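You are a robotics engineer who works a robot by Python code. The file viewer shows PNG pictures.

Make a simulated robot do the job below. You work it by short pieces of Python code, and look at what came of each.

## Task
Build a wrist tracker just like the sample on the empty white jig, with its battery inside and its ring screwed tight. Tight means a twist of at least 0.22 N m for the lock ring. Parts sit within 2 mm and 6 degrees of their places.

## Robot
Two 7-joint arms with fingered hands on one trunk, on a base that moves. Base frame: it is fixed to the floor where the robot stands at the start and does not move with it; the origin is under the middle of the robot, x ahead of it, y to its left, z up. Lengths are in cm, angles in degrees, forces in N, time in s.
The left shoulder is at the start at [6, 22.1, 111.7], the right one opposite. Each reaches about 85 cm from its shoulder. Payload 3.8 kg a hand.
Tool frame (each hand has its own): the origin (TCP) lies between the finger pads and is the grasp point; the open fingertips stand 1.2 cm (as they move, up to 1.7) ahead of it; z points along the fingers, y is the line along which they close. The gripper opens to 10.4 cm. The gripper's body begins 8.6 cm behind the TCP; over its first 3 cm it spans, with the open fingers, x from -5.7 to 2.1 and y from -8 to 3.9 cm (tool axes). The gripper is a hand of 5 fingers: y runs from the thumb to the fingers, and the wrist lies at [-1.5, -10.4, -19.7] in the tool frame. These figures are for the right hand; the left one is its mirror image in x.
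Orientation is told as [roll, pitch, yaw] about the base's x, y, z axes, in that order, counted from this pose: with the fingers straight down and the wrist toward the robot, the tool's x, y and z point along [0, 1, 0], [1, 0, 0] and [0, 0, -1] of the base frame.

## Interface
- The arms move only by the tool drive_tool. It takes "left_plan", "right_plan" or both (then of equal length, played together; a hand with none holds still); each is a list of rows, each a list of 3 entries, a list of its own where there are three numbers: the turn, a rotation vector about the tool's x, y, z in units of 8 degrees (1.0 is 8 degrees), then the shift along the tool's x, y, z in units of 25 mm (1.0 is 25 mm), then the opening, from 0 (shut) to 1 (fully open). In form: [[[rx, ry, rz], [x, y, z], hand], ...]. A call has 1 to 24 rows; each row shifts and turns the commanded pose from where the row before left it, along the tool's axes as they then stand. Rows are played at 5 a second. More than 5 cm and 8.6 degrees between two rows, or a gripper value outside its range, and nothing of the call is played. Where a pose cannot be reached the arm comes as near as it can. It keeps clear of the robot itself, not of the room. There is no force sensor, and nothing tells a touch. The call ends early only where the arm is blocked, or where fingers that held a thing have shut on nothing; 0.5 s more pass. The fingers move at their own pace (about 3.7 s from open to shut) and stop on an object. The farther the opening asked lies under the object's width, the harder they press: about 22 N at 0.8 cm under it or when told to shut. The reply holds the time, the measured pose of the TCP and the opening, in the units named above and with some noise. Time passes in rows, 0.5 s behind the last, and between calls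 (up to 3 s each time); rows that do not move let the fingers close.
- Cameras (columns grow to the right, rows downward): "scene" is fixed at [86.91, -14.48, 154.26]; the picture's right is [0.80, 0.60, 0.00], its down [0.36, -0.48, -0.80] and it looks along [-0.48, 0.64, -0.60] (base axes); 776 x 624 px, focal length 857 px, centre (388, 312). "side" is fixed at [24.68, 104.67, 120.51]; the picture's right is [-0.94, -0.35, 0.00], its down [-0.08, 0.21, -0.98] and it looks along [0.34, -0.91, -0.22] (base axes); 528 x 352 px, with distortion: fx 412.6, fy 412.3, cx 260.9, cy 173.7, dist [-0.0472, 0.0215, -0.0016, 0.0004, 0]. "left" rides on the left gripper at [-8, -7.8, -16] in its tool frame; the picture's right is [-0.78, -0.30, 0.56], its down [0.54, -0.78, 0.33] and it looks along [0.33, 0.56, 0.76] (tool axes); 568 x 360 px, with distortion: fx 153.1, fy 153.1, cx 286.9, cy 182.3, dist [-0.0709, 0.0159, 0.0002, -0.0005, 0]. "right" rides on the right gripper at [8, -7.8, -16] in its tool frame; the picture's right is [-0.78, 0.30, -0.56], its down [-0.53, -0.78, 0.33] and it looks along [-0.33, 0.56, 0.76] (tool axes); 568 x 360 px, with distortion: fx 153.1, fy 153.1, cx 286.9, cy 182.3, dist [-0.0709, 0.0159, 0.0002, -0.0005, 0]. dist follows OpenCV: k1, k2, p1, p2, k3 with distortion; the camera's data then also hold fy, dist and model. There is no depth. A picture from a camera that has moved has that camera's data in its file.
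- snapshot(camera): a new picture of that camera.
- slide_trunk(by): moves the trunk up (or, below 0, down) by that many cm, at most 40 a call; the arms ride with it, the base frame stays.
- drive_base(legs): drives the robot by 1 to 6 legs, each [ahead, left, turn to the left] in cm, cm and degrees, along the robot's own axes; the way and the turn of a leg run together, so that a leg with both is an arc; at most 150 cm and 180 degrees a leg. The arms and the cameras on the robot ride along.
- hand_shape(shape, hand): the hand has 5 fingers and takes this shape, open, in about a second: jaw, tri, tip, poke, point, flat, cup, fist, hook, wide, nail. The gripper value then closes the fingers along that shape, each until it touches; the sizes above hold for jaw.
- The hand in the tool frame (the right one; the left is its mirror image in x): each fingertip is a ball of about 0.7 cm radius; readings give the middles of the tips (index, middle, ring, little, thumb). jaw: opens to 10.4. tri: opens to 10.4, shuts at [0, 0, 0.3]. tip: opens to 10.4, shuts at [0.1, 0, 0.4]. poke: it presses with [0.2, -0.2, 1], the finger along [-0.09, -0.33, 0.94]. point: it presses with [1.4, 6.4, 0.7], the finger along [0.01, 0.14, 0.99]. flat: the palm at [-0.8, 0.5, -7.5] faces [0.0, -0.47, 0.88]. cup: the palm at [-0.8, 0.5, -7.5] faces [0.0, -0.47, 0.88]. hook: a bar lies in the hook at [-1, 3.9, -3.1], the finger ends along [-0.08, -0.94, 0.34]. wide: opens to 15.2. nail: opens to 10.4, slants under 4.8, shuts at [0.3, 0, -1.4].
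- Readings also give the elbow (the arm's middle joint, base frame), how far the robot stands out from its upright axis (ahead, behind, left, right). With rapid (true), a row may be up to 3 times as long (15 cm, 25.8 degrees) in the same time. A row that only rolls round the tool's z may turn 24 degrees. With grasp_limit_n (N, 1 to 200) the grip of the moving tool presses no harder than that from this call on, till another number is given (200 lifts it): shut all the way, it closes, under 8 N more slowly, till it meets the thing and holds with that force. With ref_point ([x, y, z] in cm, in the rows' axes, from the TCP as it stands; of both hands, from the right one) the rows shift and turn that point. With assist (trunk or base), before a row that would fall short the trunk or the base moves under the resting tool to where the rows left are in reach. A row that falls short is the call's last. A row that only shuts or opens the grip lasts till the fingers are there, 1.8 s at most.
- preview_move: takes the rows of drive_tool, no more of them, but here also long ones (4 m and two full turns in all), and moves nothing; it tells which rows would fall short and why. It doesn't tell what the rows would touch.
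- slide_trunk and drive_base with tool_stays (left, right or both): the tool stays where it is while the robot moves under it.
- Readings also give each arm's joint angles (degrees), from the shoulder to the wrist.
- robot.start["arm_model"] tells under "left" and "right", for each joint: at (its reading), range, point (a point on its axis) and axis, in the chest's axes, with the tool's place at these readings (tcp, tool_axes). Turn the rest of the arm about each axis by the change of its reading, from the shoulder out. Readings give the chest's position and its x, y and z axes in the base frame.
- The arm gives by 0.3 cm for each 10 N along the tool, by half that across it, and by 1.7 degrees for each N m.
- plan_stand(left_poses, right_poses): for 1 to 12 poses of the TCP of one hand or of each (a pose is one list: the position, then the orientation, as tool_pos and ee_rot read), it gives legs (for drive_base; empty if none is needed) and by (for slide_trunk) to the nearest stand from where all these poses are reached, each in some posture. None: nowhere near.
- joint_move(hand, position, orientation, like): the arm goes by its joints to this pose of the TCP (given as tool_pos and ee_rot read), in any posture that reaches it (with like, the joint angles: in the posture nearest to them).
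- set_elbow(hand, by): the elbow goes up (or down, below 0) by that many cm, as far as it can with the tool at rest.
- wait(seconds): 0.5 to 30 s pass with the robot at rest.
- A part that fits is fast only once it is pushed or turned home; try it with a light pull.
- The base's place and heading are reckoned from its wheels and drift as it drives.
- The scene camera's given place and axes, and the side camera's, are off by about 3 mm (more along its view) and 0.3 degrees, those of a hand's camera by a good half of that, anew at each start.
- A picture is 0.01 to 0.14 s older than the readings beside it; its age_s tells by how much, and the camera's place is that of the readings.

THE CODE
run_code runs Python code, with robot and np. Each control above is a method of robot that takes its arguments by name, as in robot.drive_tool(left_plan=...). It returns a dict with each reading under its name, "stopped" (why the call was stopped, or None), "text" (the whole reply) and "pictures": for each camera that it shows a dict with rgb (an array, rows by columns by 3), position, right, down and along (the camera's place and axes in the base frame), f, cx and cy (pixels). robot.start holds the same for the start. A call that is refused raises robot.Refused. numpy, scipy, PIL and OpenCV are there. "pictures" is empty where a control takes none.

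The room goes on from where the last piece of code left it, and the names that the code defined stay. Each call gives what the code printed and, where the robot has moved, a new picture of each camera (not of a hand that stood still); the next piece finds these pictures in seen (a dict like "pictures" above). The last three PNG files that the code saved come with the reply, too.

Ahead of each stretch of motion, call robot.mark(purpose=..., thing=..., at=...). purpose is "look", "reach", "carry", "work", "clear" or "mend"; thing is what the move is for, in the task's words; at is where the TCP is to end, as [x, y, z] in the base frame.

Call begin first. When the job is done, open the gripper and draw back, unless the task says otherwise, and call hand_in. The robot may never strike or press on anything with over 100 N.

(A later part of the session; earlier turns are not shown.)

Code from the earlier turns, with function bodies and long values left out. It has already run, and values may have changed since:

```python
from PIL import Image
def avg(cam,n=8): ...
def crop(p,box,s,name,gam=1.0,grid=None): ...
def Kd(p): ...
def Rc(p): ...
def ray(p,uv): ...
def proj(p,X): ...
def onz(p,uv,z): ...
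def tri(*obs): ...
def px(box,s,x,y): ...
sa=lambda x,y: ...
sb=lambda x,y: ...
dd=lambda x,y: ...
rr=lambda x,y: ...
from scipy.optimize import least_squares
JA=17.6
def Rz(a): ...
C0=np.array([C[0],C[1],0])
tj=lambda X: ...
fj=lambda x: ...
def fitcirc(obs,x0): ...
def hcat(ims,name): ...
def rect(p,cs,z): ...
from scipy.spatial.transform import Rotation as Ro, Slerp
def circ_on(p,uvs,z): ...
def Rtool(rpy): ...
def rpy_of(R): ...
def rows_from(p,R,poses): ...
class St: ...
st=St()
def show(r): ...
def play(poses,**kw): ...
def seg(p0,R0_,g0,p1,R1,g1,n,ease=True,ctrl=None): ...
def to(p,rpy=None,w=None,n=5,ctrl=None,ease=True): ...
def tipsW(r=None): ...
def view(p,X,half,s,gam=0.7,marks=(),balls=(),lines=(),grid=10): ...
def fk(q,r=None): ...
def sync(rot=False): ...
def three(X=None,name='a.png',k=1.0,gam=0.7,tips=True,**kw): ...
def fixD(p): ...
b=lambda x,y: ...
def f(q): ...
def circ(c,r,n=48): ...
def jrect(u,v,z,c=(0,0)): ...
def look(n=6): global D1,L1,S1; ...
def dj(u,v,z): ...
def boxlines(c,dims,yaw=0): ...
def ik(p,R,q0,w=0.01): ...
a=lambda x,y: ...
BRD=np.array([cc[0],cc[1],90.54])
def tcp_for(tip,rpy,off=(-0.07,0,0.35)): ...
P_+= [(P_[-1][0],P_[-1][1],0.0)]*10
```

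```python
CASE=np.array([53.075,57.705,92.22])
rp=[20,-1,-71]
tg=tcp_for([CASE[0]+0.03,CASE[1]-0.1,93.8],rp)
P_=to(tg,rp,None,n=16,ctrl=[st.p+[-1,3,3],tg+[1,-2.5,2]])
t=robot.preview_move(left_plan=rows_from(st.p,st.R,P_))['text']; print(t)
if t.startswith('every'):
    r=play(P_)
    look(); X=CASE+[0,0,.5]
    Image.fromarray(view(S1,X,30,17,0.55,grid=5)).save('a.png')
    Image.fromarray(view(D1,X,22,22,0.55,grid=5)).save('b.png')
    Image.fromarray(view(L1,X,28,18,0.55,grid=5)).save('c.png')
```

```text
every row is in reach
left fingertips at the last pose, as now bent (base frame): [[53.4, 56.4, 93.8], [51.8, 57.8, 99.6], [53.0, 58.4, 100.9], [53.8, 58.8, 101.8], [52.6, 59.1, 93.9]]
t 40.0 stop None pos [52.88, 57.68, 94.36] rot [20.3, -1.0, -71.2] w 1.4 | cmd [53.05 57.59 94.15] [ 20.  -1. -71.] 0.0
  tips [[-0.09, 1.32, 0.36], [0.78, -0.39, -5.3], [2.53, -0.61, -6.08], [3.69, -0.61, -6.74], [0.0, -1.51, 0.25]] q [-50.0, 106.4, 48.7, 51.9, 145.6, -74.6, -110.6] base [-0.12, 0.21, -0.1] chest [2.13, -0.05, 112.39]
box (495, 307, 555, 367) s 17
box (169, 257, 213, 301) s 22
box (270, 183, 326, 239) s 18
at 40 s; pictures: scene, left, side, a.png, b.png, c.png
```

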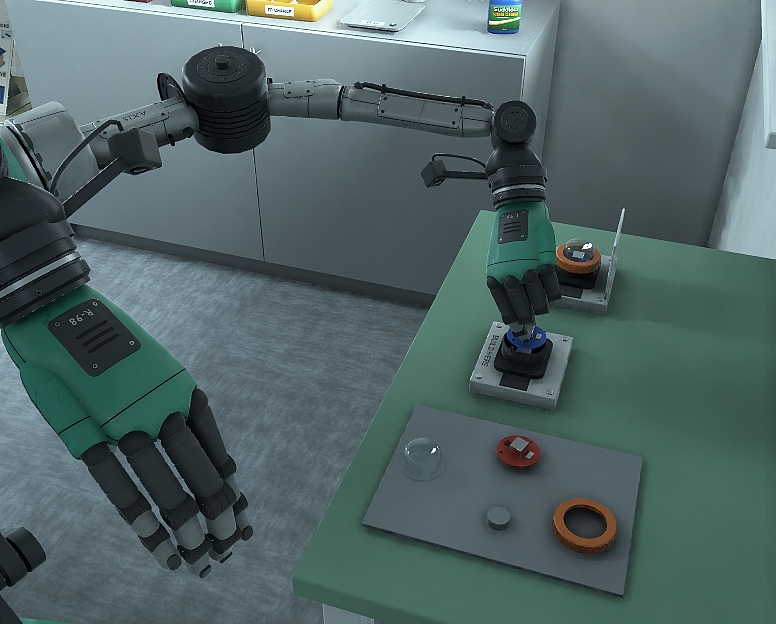

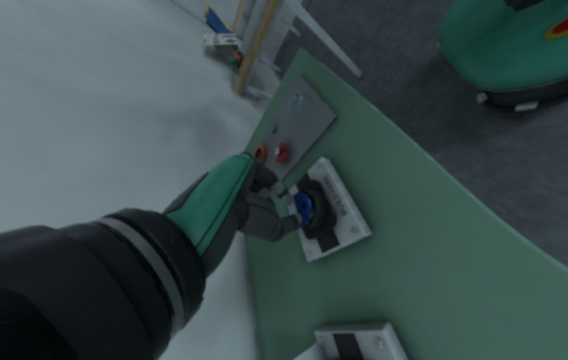

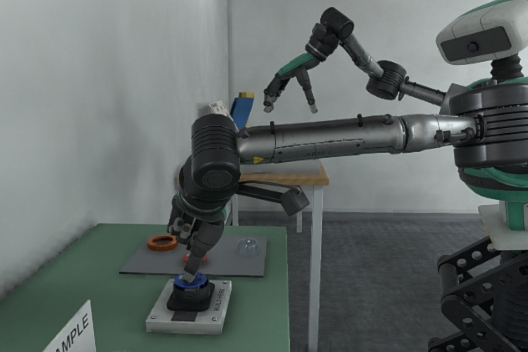

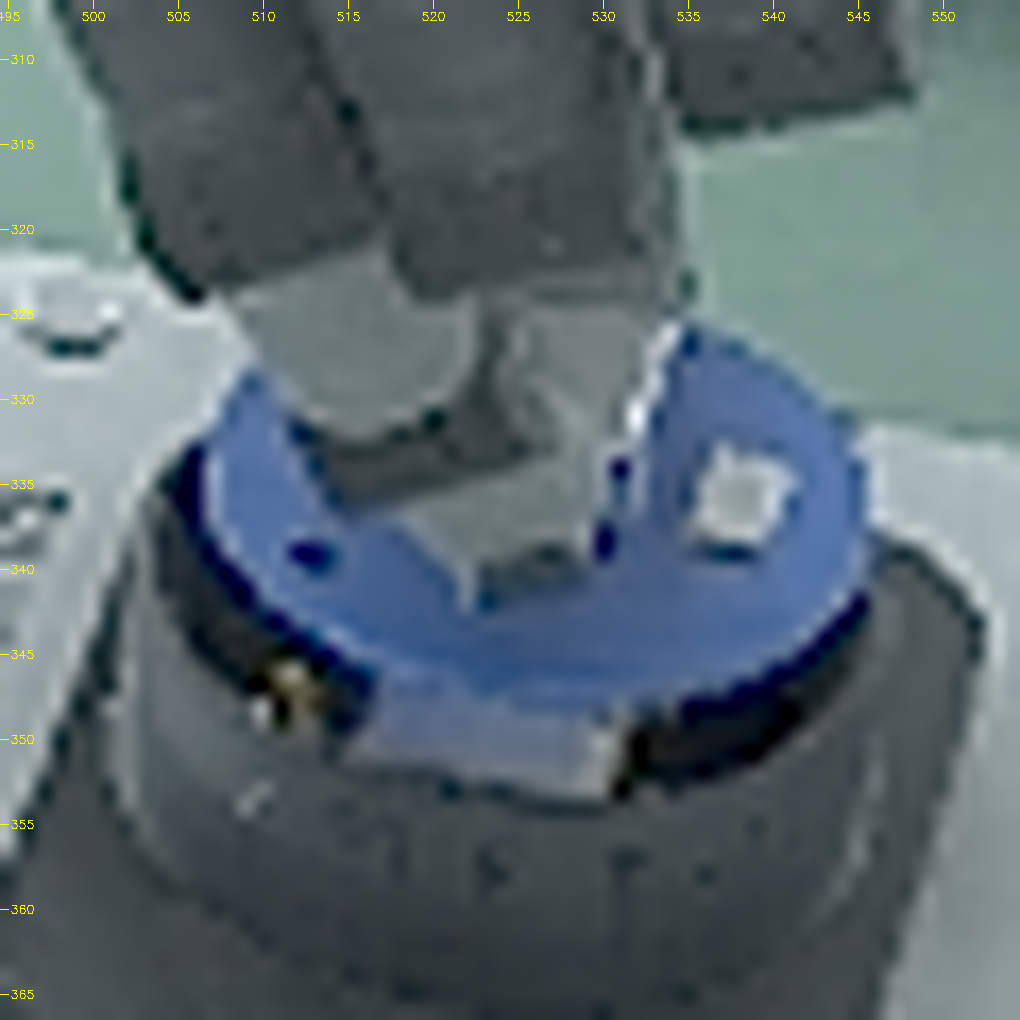

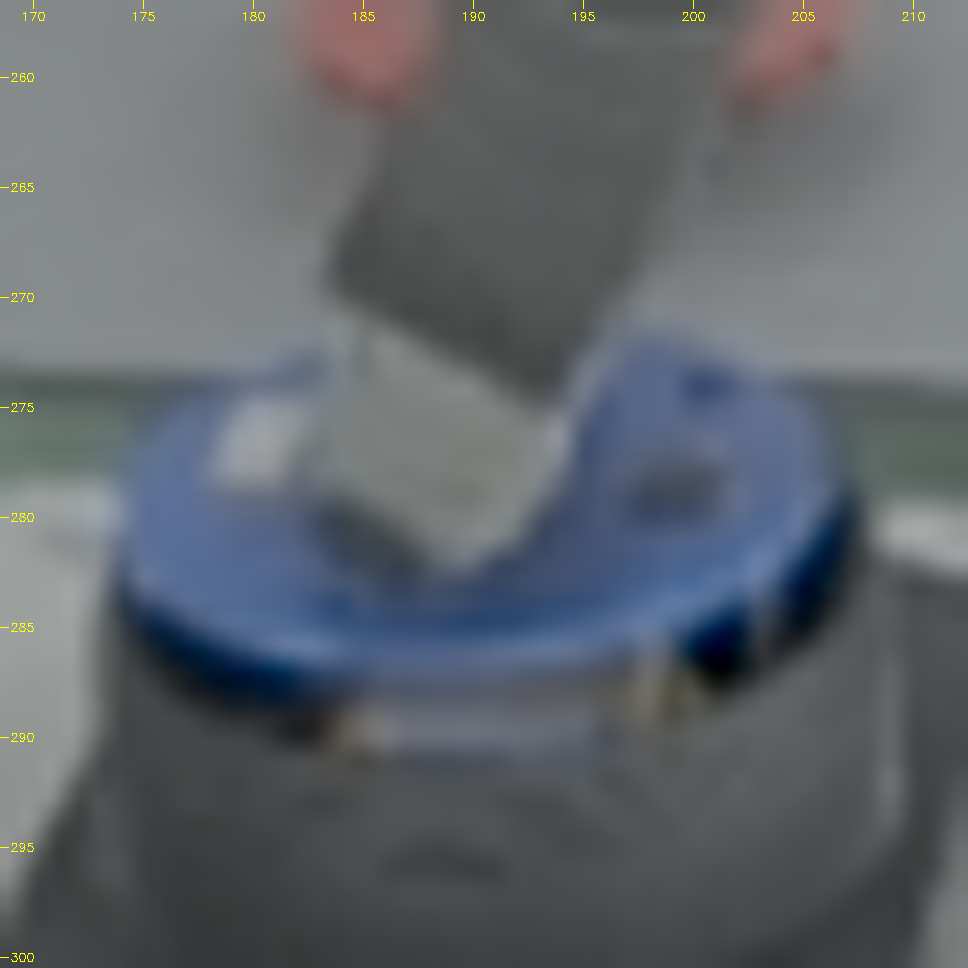

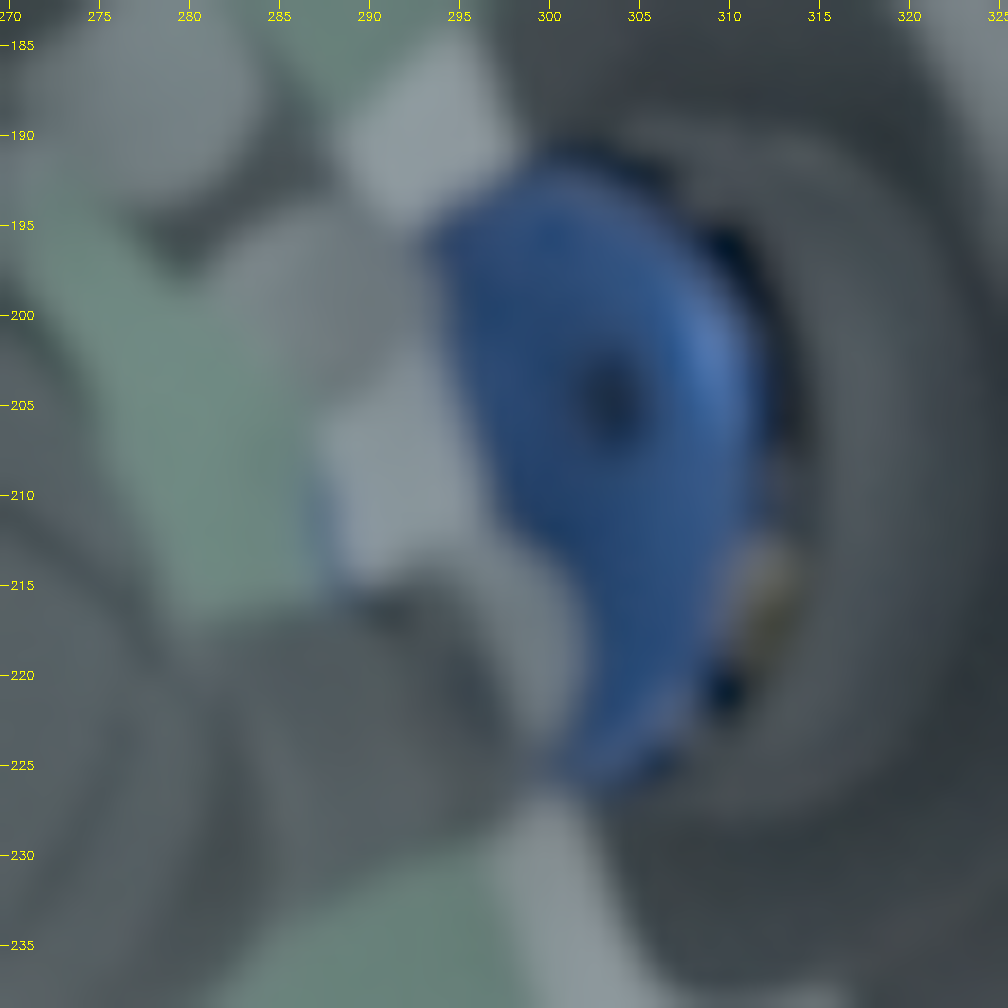

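```python
tt=np.linspace(0,2*np.pi,120,endpoint=False); CIRC=np.c_[np.cos(tt),np.sin(tt),0*tt]
def bpts(q,X): return (np.array(X)@Ro.from_euler('xyz',q[3:6],degrees=True).as_matrix().T+q[:3])@Rz(JA).T+C0
from scipy.spatial import ConvexHull
def sil(p,q,uvs,r,th):
    U=proj(p,bpts(q,np.r_[CIRC*r,CIRC*r-[0,0,th]])); E=ConvexHull(U).equations
    return (np.array(uvs)@E[:,:2].T+E[:,2]).max(1)
hN=1.8*np.array([np.cos(np.radians(225)),np.sin(np.radians(225)),-0.02]); hF=1.8*np.array([np.cos(np.radians(75)),np.sin(np.radians(75)),-0.02])
def fitboard(so,do,holes,z0=93):
    def f(q): return np.r_[sil(S1,q,so,q[6],.13),sil(D1,q,do,q[7],.13),np.concatenate([w*(proj(p,bpts(q,[h]))[0]-uv) for p,h,uv,w in holes])]
    s=least_squares(f,[0,0,z0,0,0,0,2.25,2.25],diff_step=None,x_scale=[.1,.1,.1,2,2,2,.1,.1]); print('fit',s.x,'res',s.fun.std().round(2),s.fun[-2*len(holes):].round(2))
    print('holes',tj(bpts(s.x,[hN])[0]),tj(bpts(s.x,[hF])[0]),'pins (-1.28,-1.29) (0.46,1.73)'); return s.x
a=lambda x,y:px((495,307),17,x,y); b=lambda x,y:px((169,257),22,x,y)
so=[a(*c) for c in [(250,368),(207,440),(203,500),(240,575),(300,630),(380,677),(480,705),(570,712),(680,700),(780,660),(850,595),(872,520),(855,440),(790,372),(700,322)]]
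do=[b(*c) for c in [(118,520),(150,430),(230,385),(320,348),(670,325),(770,370),(838,440),(830,520),(760,600),(650,655),(500,685),(380,683),(250,650),(150,590)]]
q=fitboard(so,do,[(S1,hN,a(310,557),2),(D1,hN,b(710,385),2),(D1,hF,b(338,607),1)])
def bview(q,name='a.png'):
    L=[bpts(q,np.r_[CIRC,CIRC[:1]]*2.27)]; M=list(bpts(q,[hN,hF])); X=fj(q[:3])
    hcat([view(S1,X,26,13,0.55,grid=5,lines=L,marks=M),view(D1,X,20,17,0.55,grid=5,lines=L,marks=M),view(L1,X,(15,24),14,0.55,grid=5,lines=L+[circ(CASE,2.52)],marks=M)],name)
bview(q); print(tj(st.last['left_tool_pos']))
```

```text
fit [ 0.041  0.117 92.97  -1.22  -0.251 -0.476  2.286  2.326] res 0.31 [0.31 0.22 0.39 1.01 0.38 0.29]
holes [-1.24 -1.15 92.96] [ 0.52  1.85 92.9 ] pins (-1.28,-1.29) (0.46,1.73)
box (500, 309, 552, 361) s 13
box (170, 258, 210, 298) s 17
box (282, 188, 312, 236) s 14
[-0.21 -0.01 94.36]
at 40 s; pictures: a.png
```

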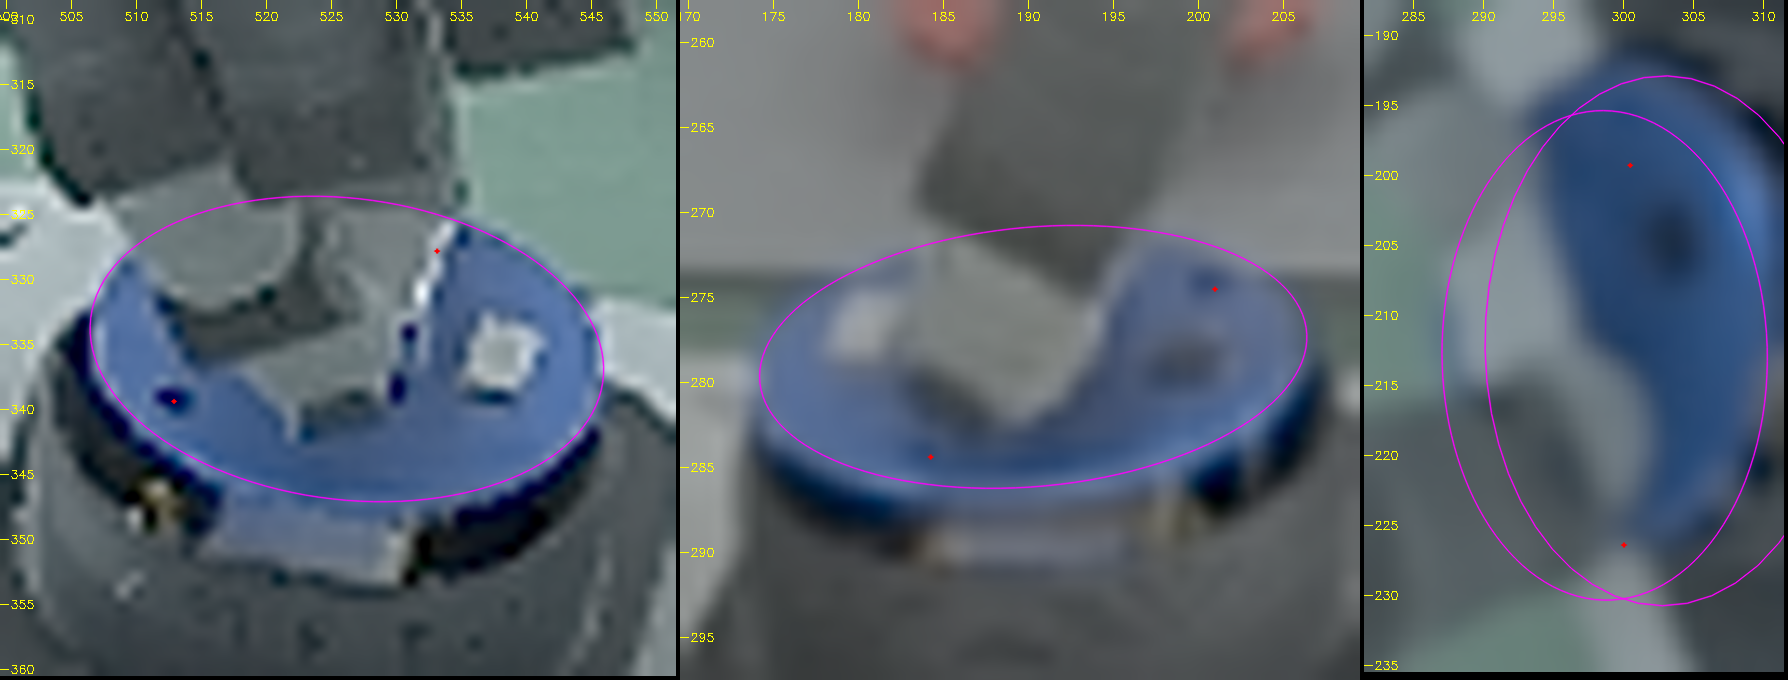

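```python
Sp,Dp,qp=S1,D1,q.copy(); tp=tj(st.last['left_tool_pos'])
r=play(to(st.p+dj(-0.07,-0.02,-0.52),[20,-1,-70.6],n=3))
look()
def edges(p,q,r=2.27,th=.13):
    # blue outline along radial rays
    im=p['f32']; B=(im[...,2]-im[...,0])/(im.sum(2)+30)
    from scipy.ndimage import map_coordinates as mc
    return B
print(tj(st.last['left_tool_pos'])-tp)
qi=np.array([-0.01,-0.02,92.47,0,0,0]); bview(qi)
X=CASE+[0,0,.5]
Image.fromarray(view(S1,X,30,17,0.55,grid=5)).save('b.png')
Image.fromarray(view(D1,X,22,22,0.55,grid=5)).save('c.png')
```

```text
t 40.9 stop None pos [52.93, 57.71, 93.85] rot [20.1, -0.9, -70.4] w 1.4 | cmd [52.99 57.55 93.63] [ 20.   -1.  -70.6] 0.0
  tips [[-0.09, 1.32, 0.36], [0.78, -0.39, -5.3], [2.53, -0.61, -6.08], [3.69, -0.61, -6.74], [0.0, -1.51, 0.25]] q [-50.3, 106.0, 48.5, 52.4, 145.6, -73.8, -110.4] base [-0.12, 0.21, -0.1] chest [2.13, -0.06, 112.39]
[ 0.06  0.02 -0.51]
box (499, 313, 551, 365) s 13
box (171, 260, 211, 300) s 17
box (282, 187, 312, 235) s 14
box (495, 307, 555, 367) s 17
box (169, 257, 213, 301) s 22
at 41 s; pictures: scene, left, side, a.png, b.png, c.png
```

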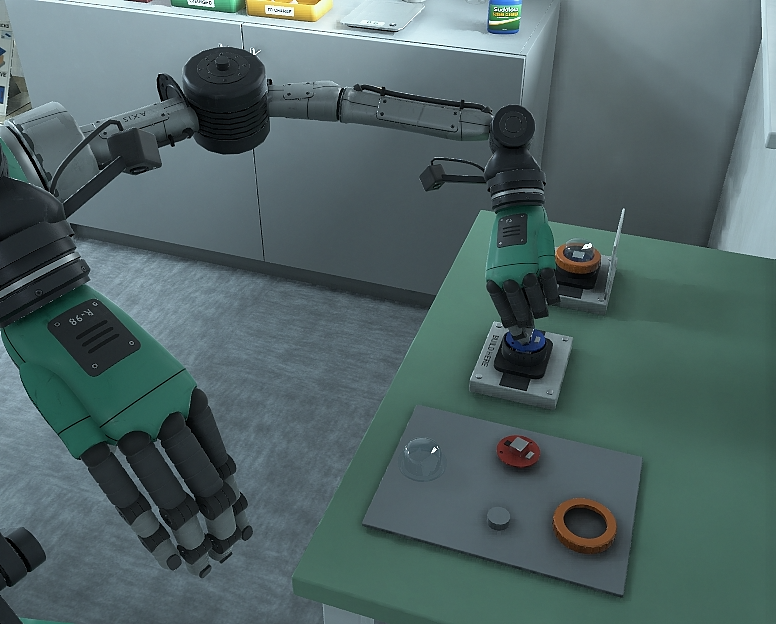

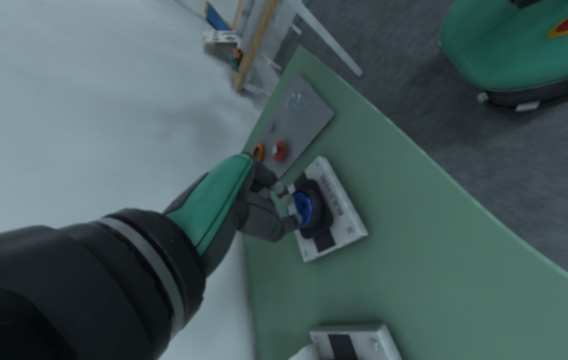

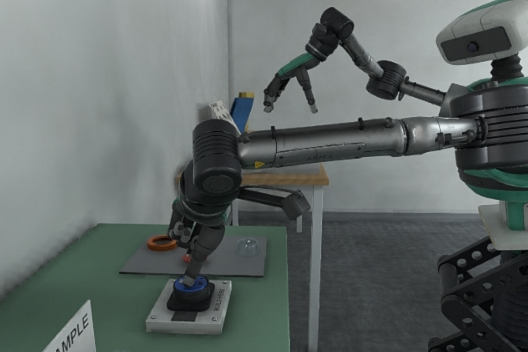

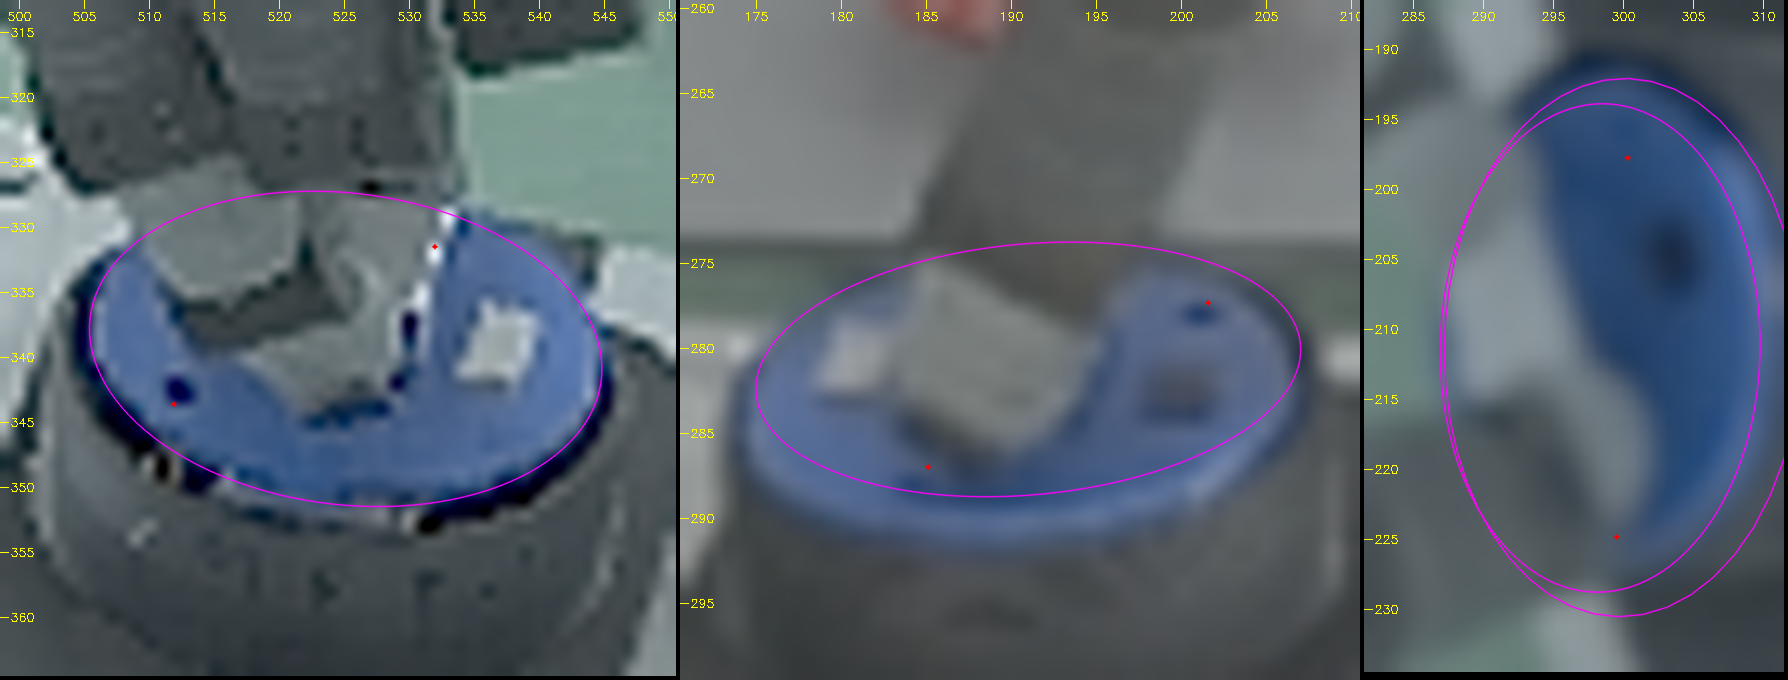

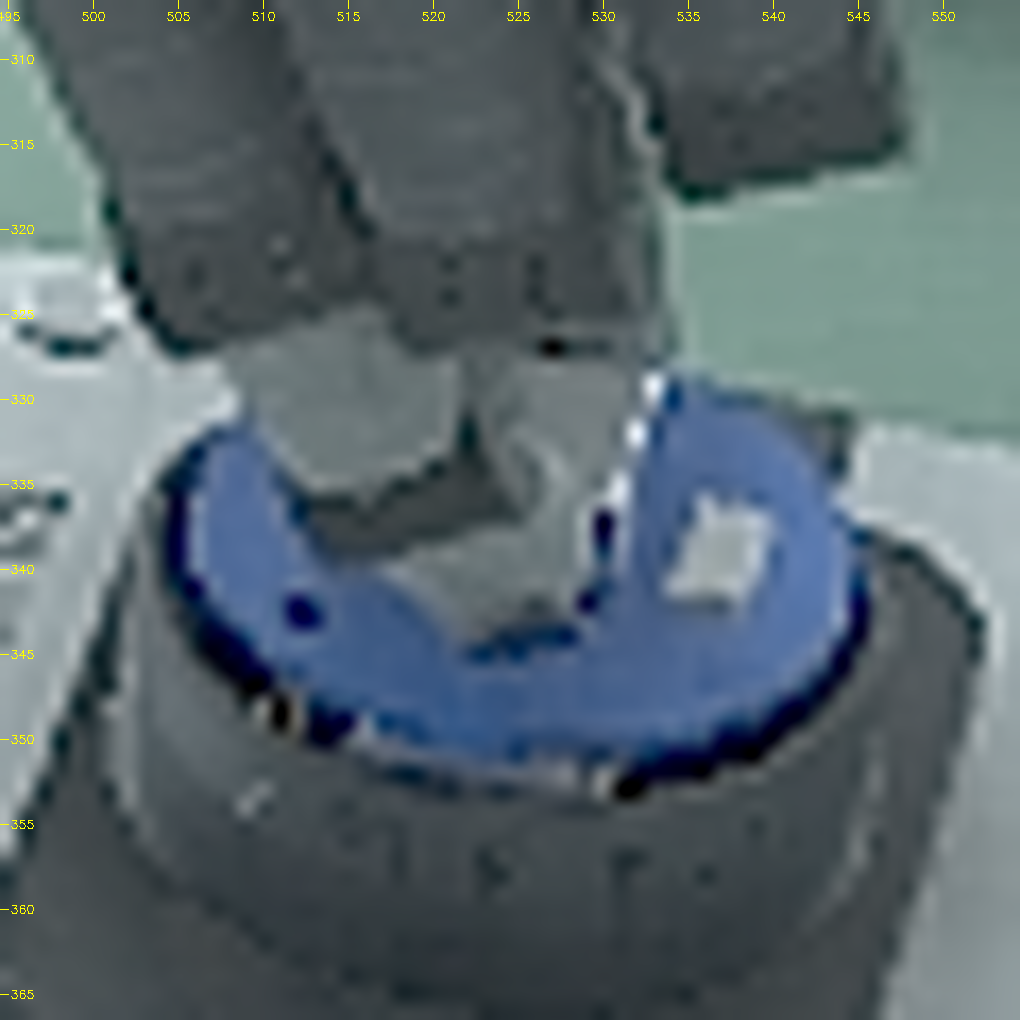

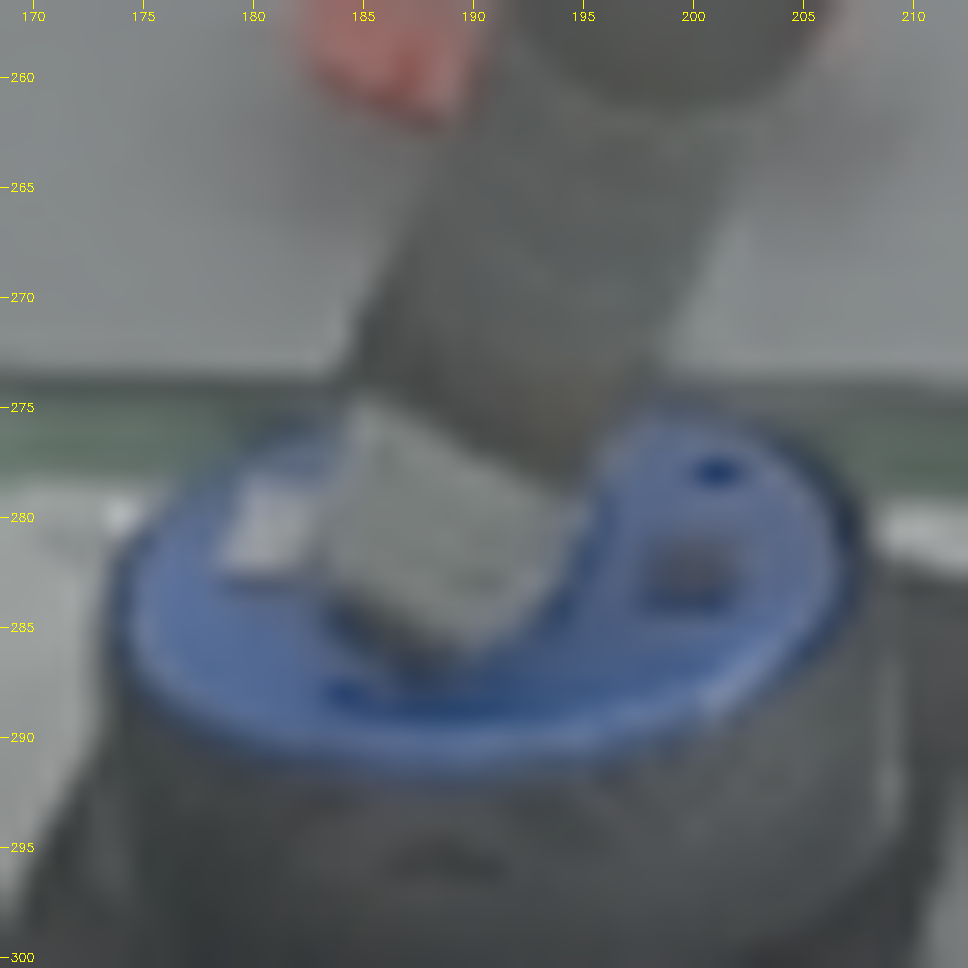

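```python
print('N',tj(tri((S1,a(302,612)),(D1,b(717,471)))[0]),'F',tj(onz(D1,b(345,693),92.42)))
r=play(to(st.p+dj(-0.01,-0.19,-0.08),[20,-1,-70.0],n=2))
look()
print(tj(st.last['left_tool_pos'])-tp)
qi=np.array([-0.01,-0.02,92.40,0,0,0]); bview(qi)
Image.fromarray(view(S1,X,30,17,0.55,grid=5)).save('b.png')
Image.fromarray(view(D1,X,22,22,0.55,grid=5)).save('c.png')
```

```text
N [-1.27 -1.08 92.44] F [ 0.52  1.99 92.42]
t 41.8 stop None pos [53.01, 57.46, 93.74] rot [20.0, -0.9, -70.0] w 1.4 | cmd [53.04 57.37 93.55] [ 20.  -1. -70.] 0.0
  tips [[-0.09, 1.32, 0.36], [0.78, -0.39, -5.3], [2.53, -0.61, -6.08], [3.69, -0.61, -6.74], [0.0, -1.51, 0.25]] q [-49.8, 105.6, 48.4, 53.6, 145.0, -72.9, -109.4] base [-0.12, 0.21, -0.1] chest [2.13, -0.06, 112.39]
[ 0.06 -0.24 -0.62]
box (498, 313, 550, 365) s 13
box (171, 261, 211, 301) s 17
box (283, 188, 313, 236) s 14
box (495, 307, 555, 367) s 17
box (169, 257, 213, 301) s 22
at 42 s; pictures: scene, side, a.png, b.png, c.png
```

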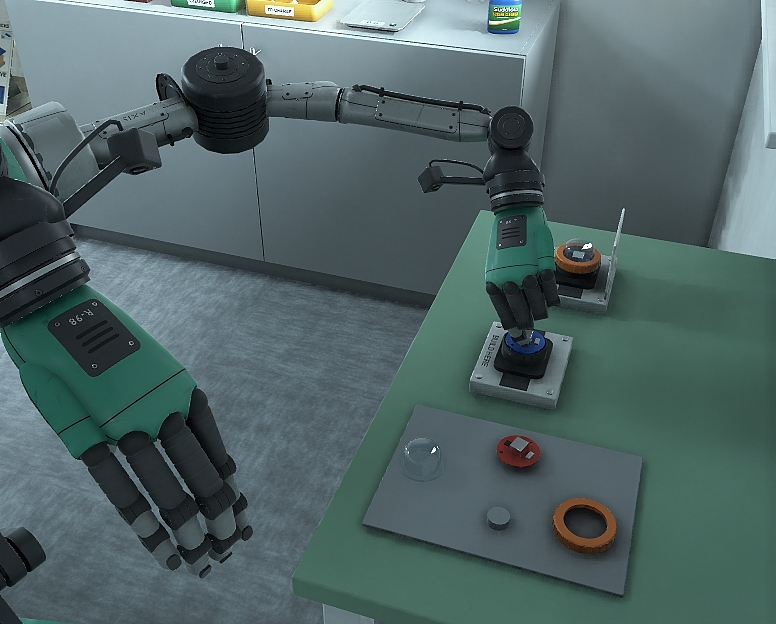

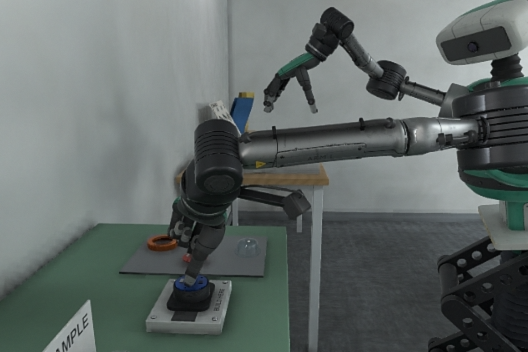

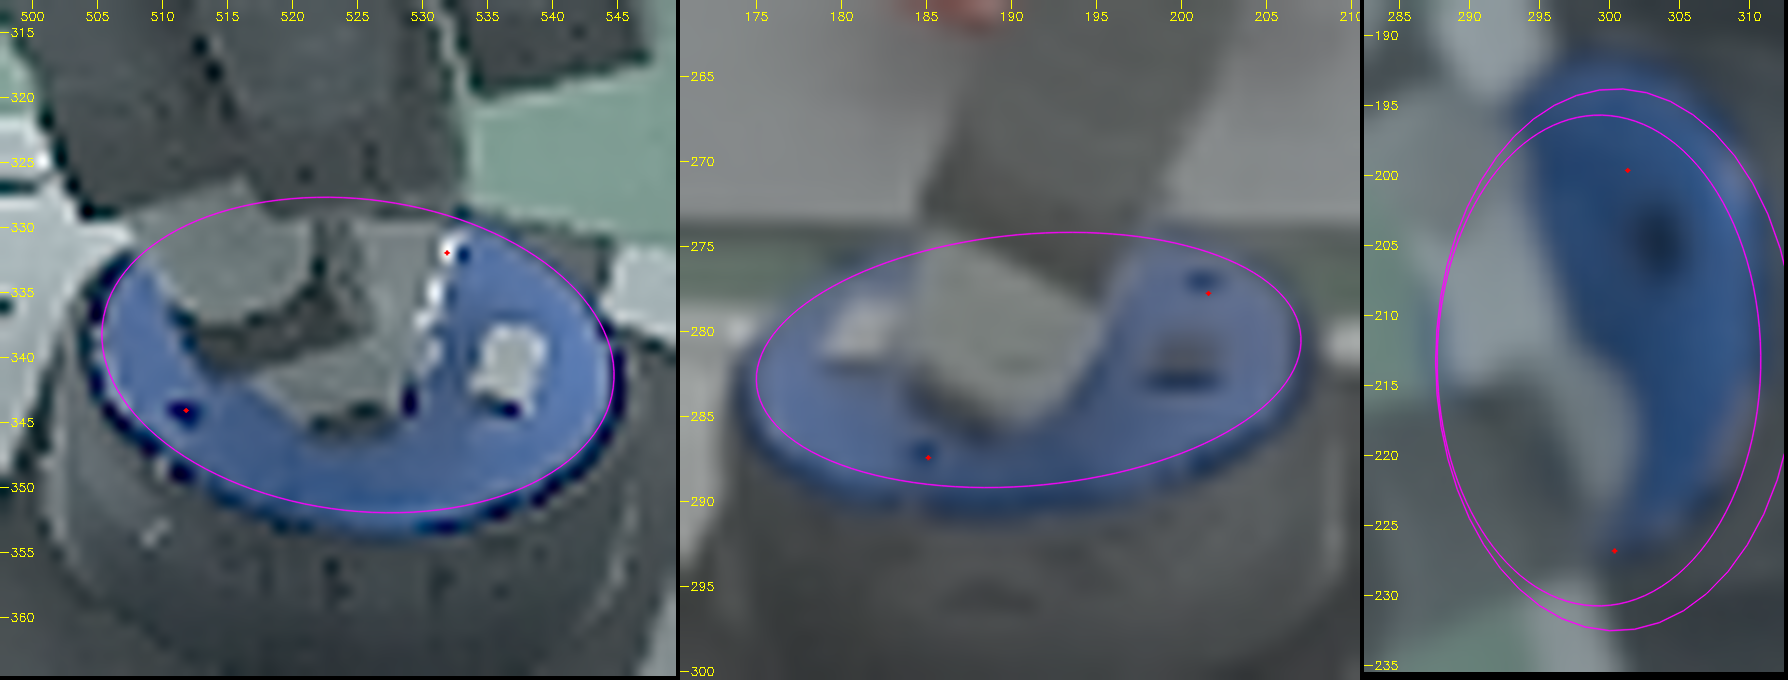

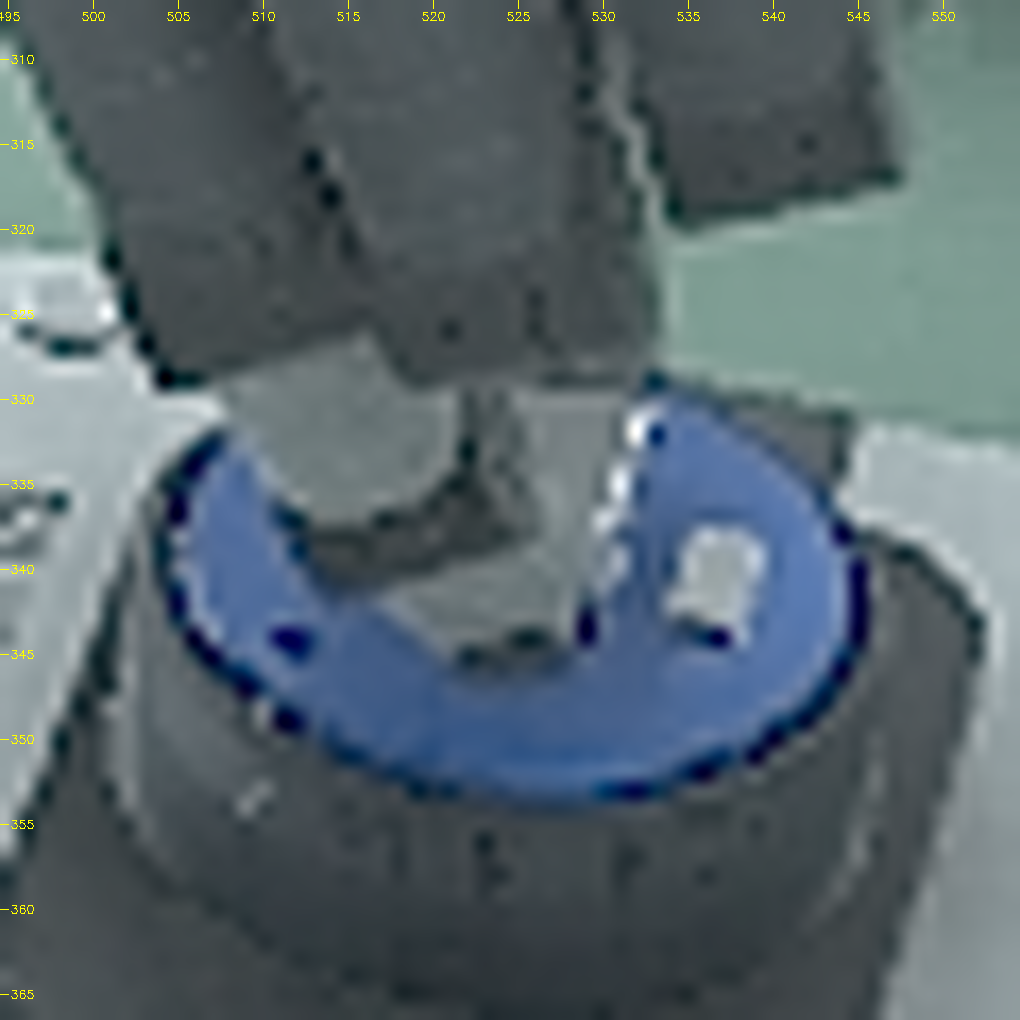

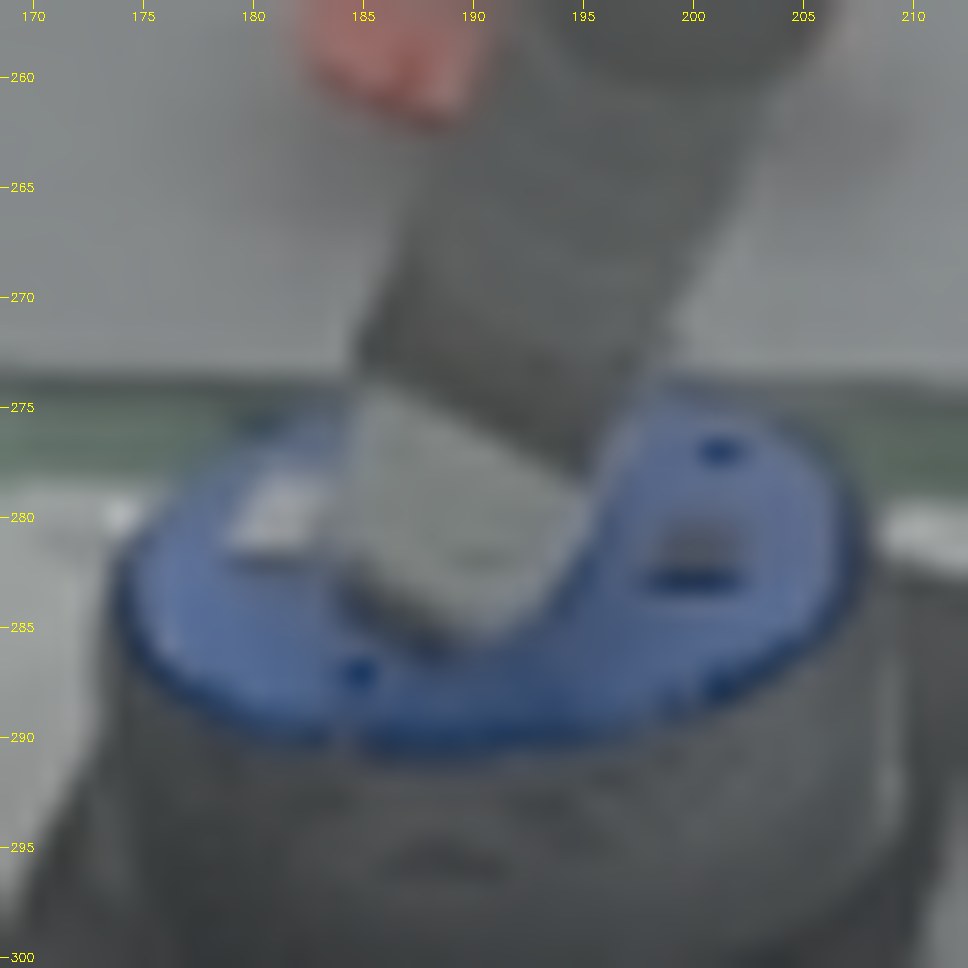

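```python
r=play(to(st.p+dj(-0.01,0.03,-0.68),n=5,ease=False))
look()
print(tj(st.last['left_tool_pos'])-tp)
qi=np.array([-0.01,-0.02,91.85,0,0,0]); bview(qi)
Image.fromarray(view(S1,X,30,17,0.55,grid=5)).save('b.png')
Image.fromarray(view(D1,X,22,22,0.55,grid=5)).save('c.png')
```

```text
t 42.9 stop None pos [52.9, 57.48, 93.15] rot [20.0, -0.8, -70.1] w 1.4 | cmd [53.02 57.39 92.87] [ 20.  -1. -70.] 0.0
  tips [[-0.09, 1.32, 0.36], [0.78, -0.39, -5.3], [2.53, -0.61, -6.08], [3.69, -0.61, -6.74], [0.06, -1.43, 0.29]] q [-50.7, 105.5, 48.3, 53.7, 145.6, -72.2, -110.0] base [-0.12, 0.21, -0.1] chest [2.12, -0.07, 112.4]
[-0.04 -0.19 -1.21]
box (498, 317, 550, 369) s 13
box (171, 264, 211, 304) s 17
box (283, 188, 313, 236) s 14
box (495, 307, 555, 367) s 17
box (169, 257, 213, 301) s 22
at 43 s; pictures: scene, left, side, a.png, b.png, c.png
```

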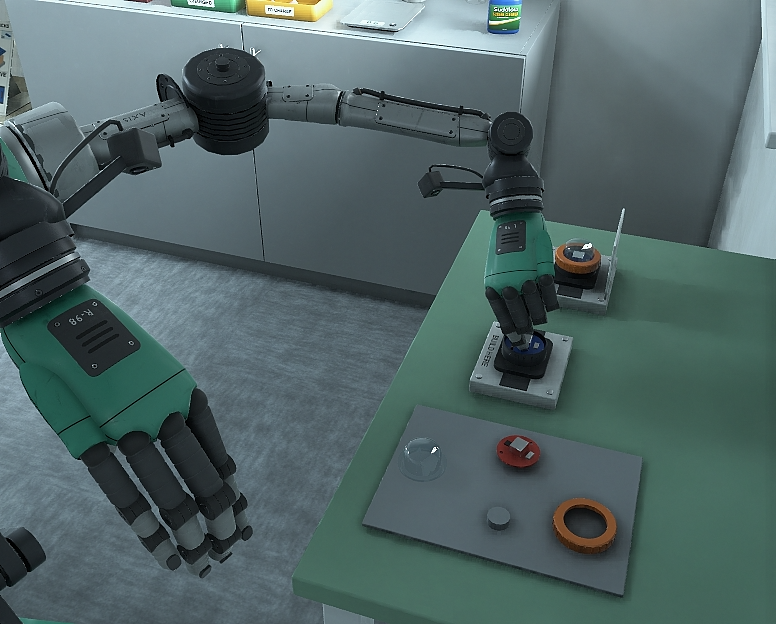

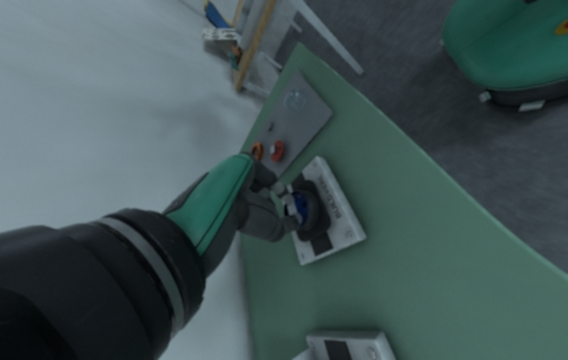

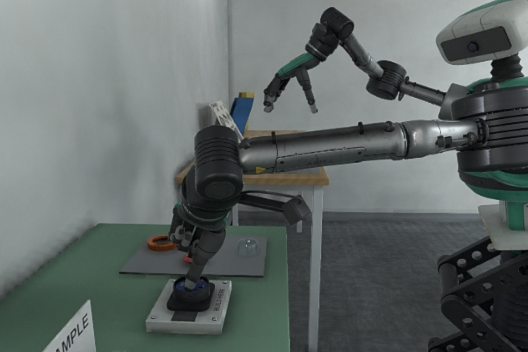

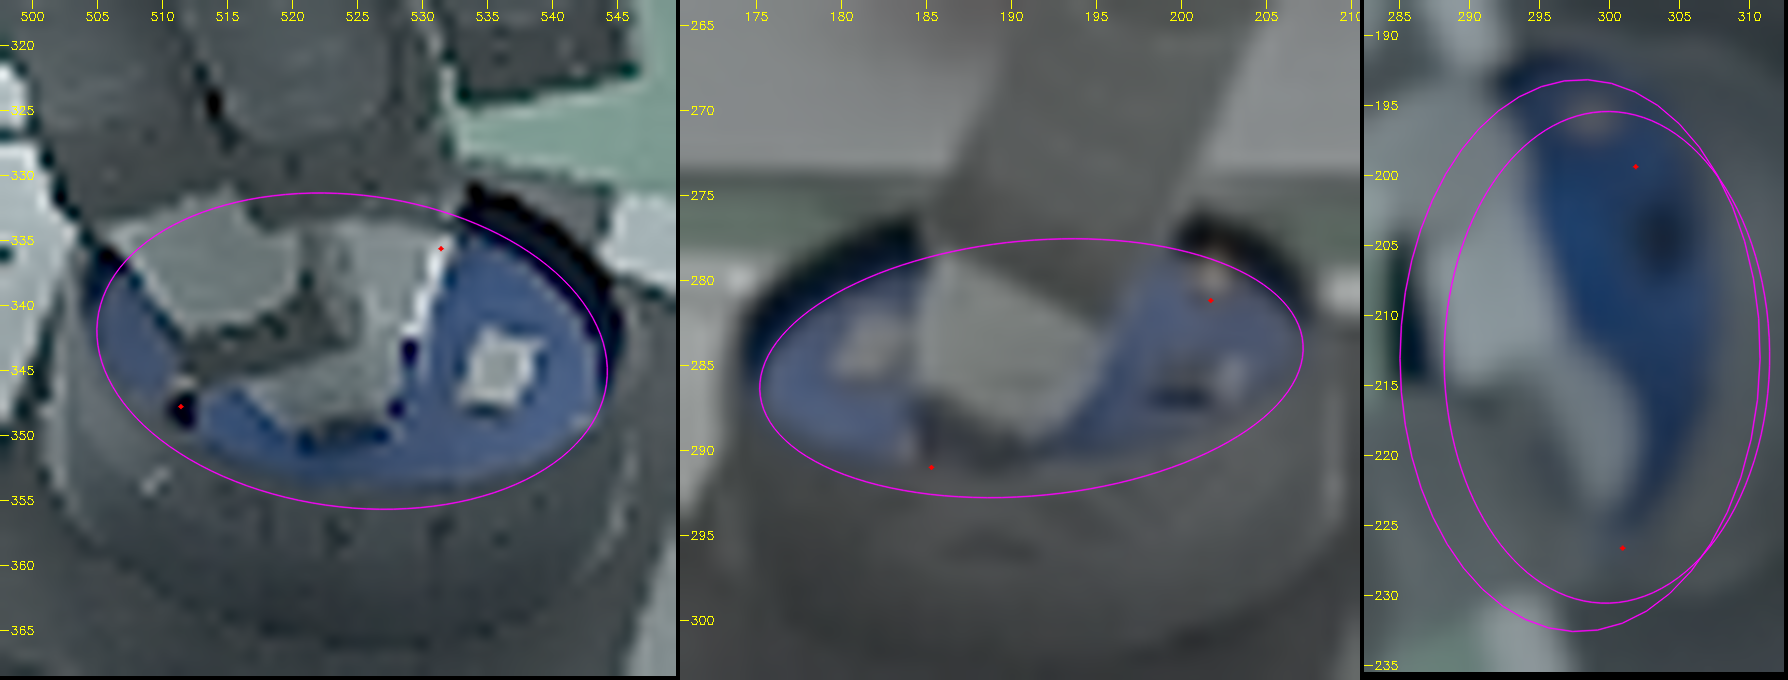

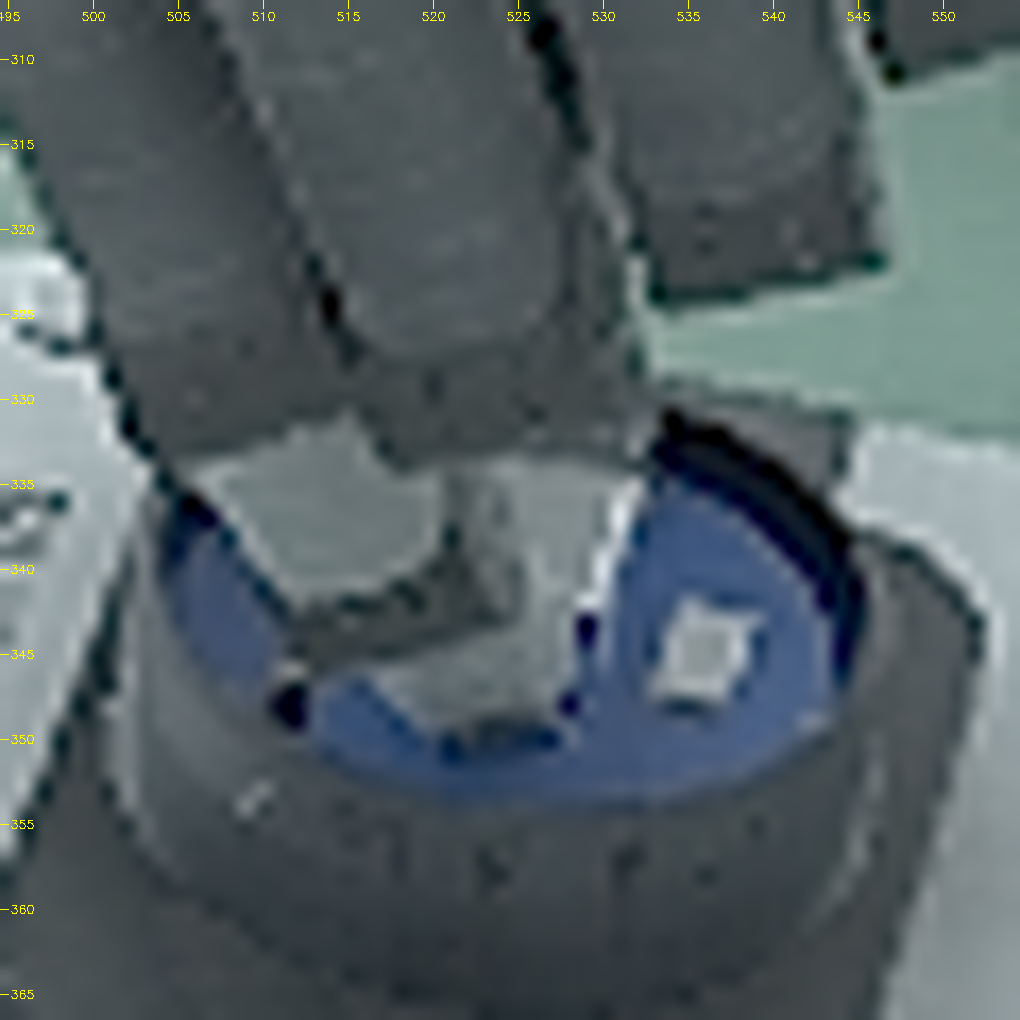

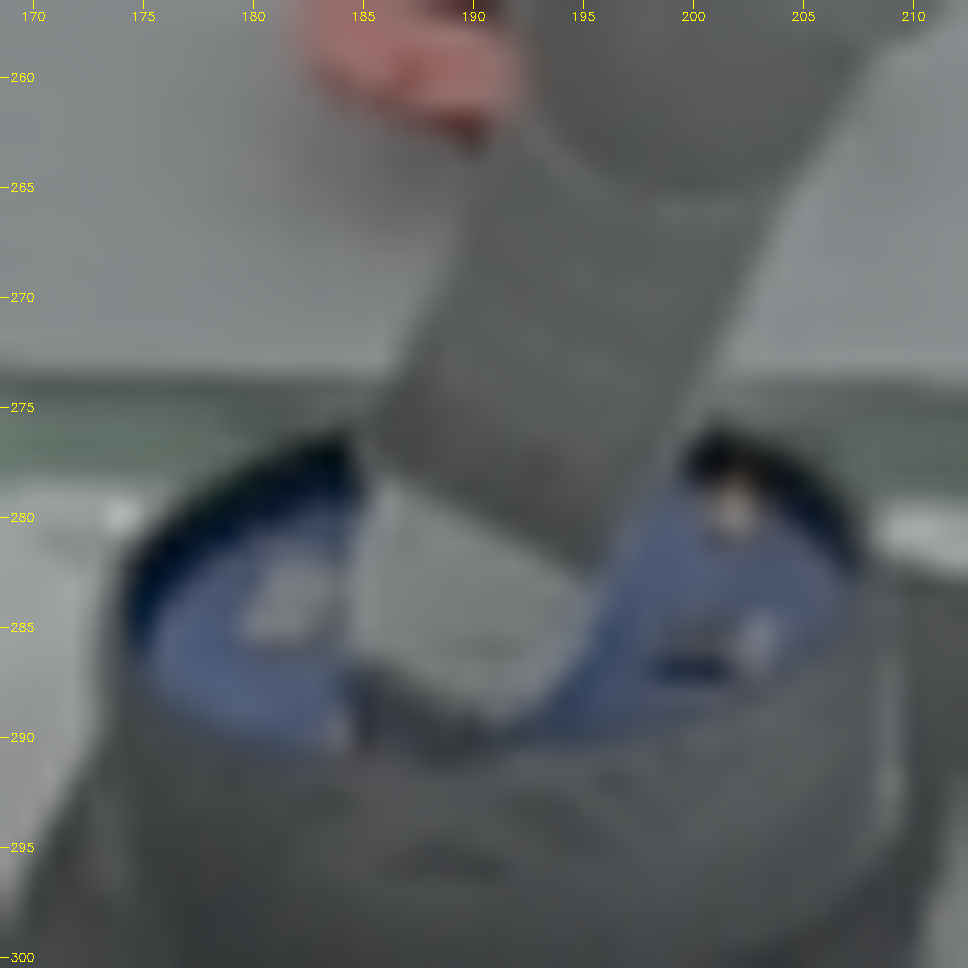

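```python
robot.mark(purpose='work',thing='blue board',at=list(st.p+[0,0,-0.22]))
r=play(to(st.p+dj(0.02,0,-0.22),n=2,ease=False))
Spress=avg('scene',4)
robot.mark(purpose='clear',thing='blue board',at=list(st.p+[0,0,0.3]))
P_=to(st.p+[0,0,0.25],n=1); P_=[(P_[0][0],P_[0][1],2.7/10.4)]*4
r=play(P_)
look()
hcat([view(Spress,X,26,11,0.55,grid=5),view(S1,X,26,11,0.55,grid=5),view(L1,X,22,13,0.55,grid=5)],'a.png')
```

```text
t 43.8 stop None pos [52.93, 57.53, 93.06] rot [20.1, -0.8, -70.0] w 1.34 | cmd [53.04 57.4  92.65] [ 20.  -1. -70.] 0.0
  tips [[-0.09, 1.32, 0.36], [0.81, -0.29, -5.49], [2.46, -0.54, -6.21], [3.67, -0.65, -6.75], [0.11, -1.43, 0.29]] q [-50.8, 105.4, 48.3, 53.8, 145.6, -72.0, -110.2] base [-0.12, 0.21, -0.1] chest [2.08, -0.1, 112.4]
t 45.1 stop None pos [53.03, 57.48, 93.1] rot [20.1, -0.9, -70.1] w 2.8 | cmd [53.04 57.4  92.9 ] [ 20.  -1. -70.] 2.7
  tips [[-0.02, 1.93, 0.31], [0.93, -0.28, -5.14], [2.5, -0.7, -5.68], [3.68, -0.69, -6.45], [0.12, -1.84, 0.22]] q [-50.6, 105.4, 48.3, 53.8, 145.6, -72.2, -110.1] base [-0.12, 0.21, -0.1] chest [2.06, -0.01, 112.41]
box (499, 311, 551, 363) s 11
box (499, 311, 551, 363) s 11
box (270, 190, 314, 234) s 13
at 45 s; pictures: scene, left, side, a.png
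```

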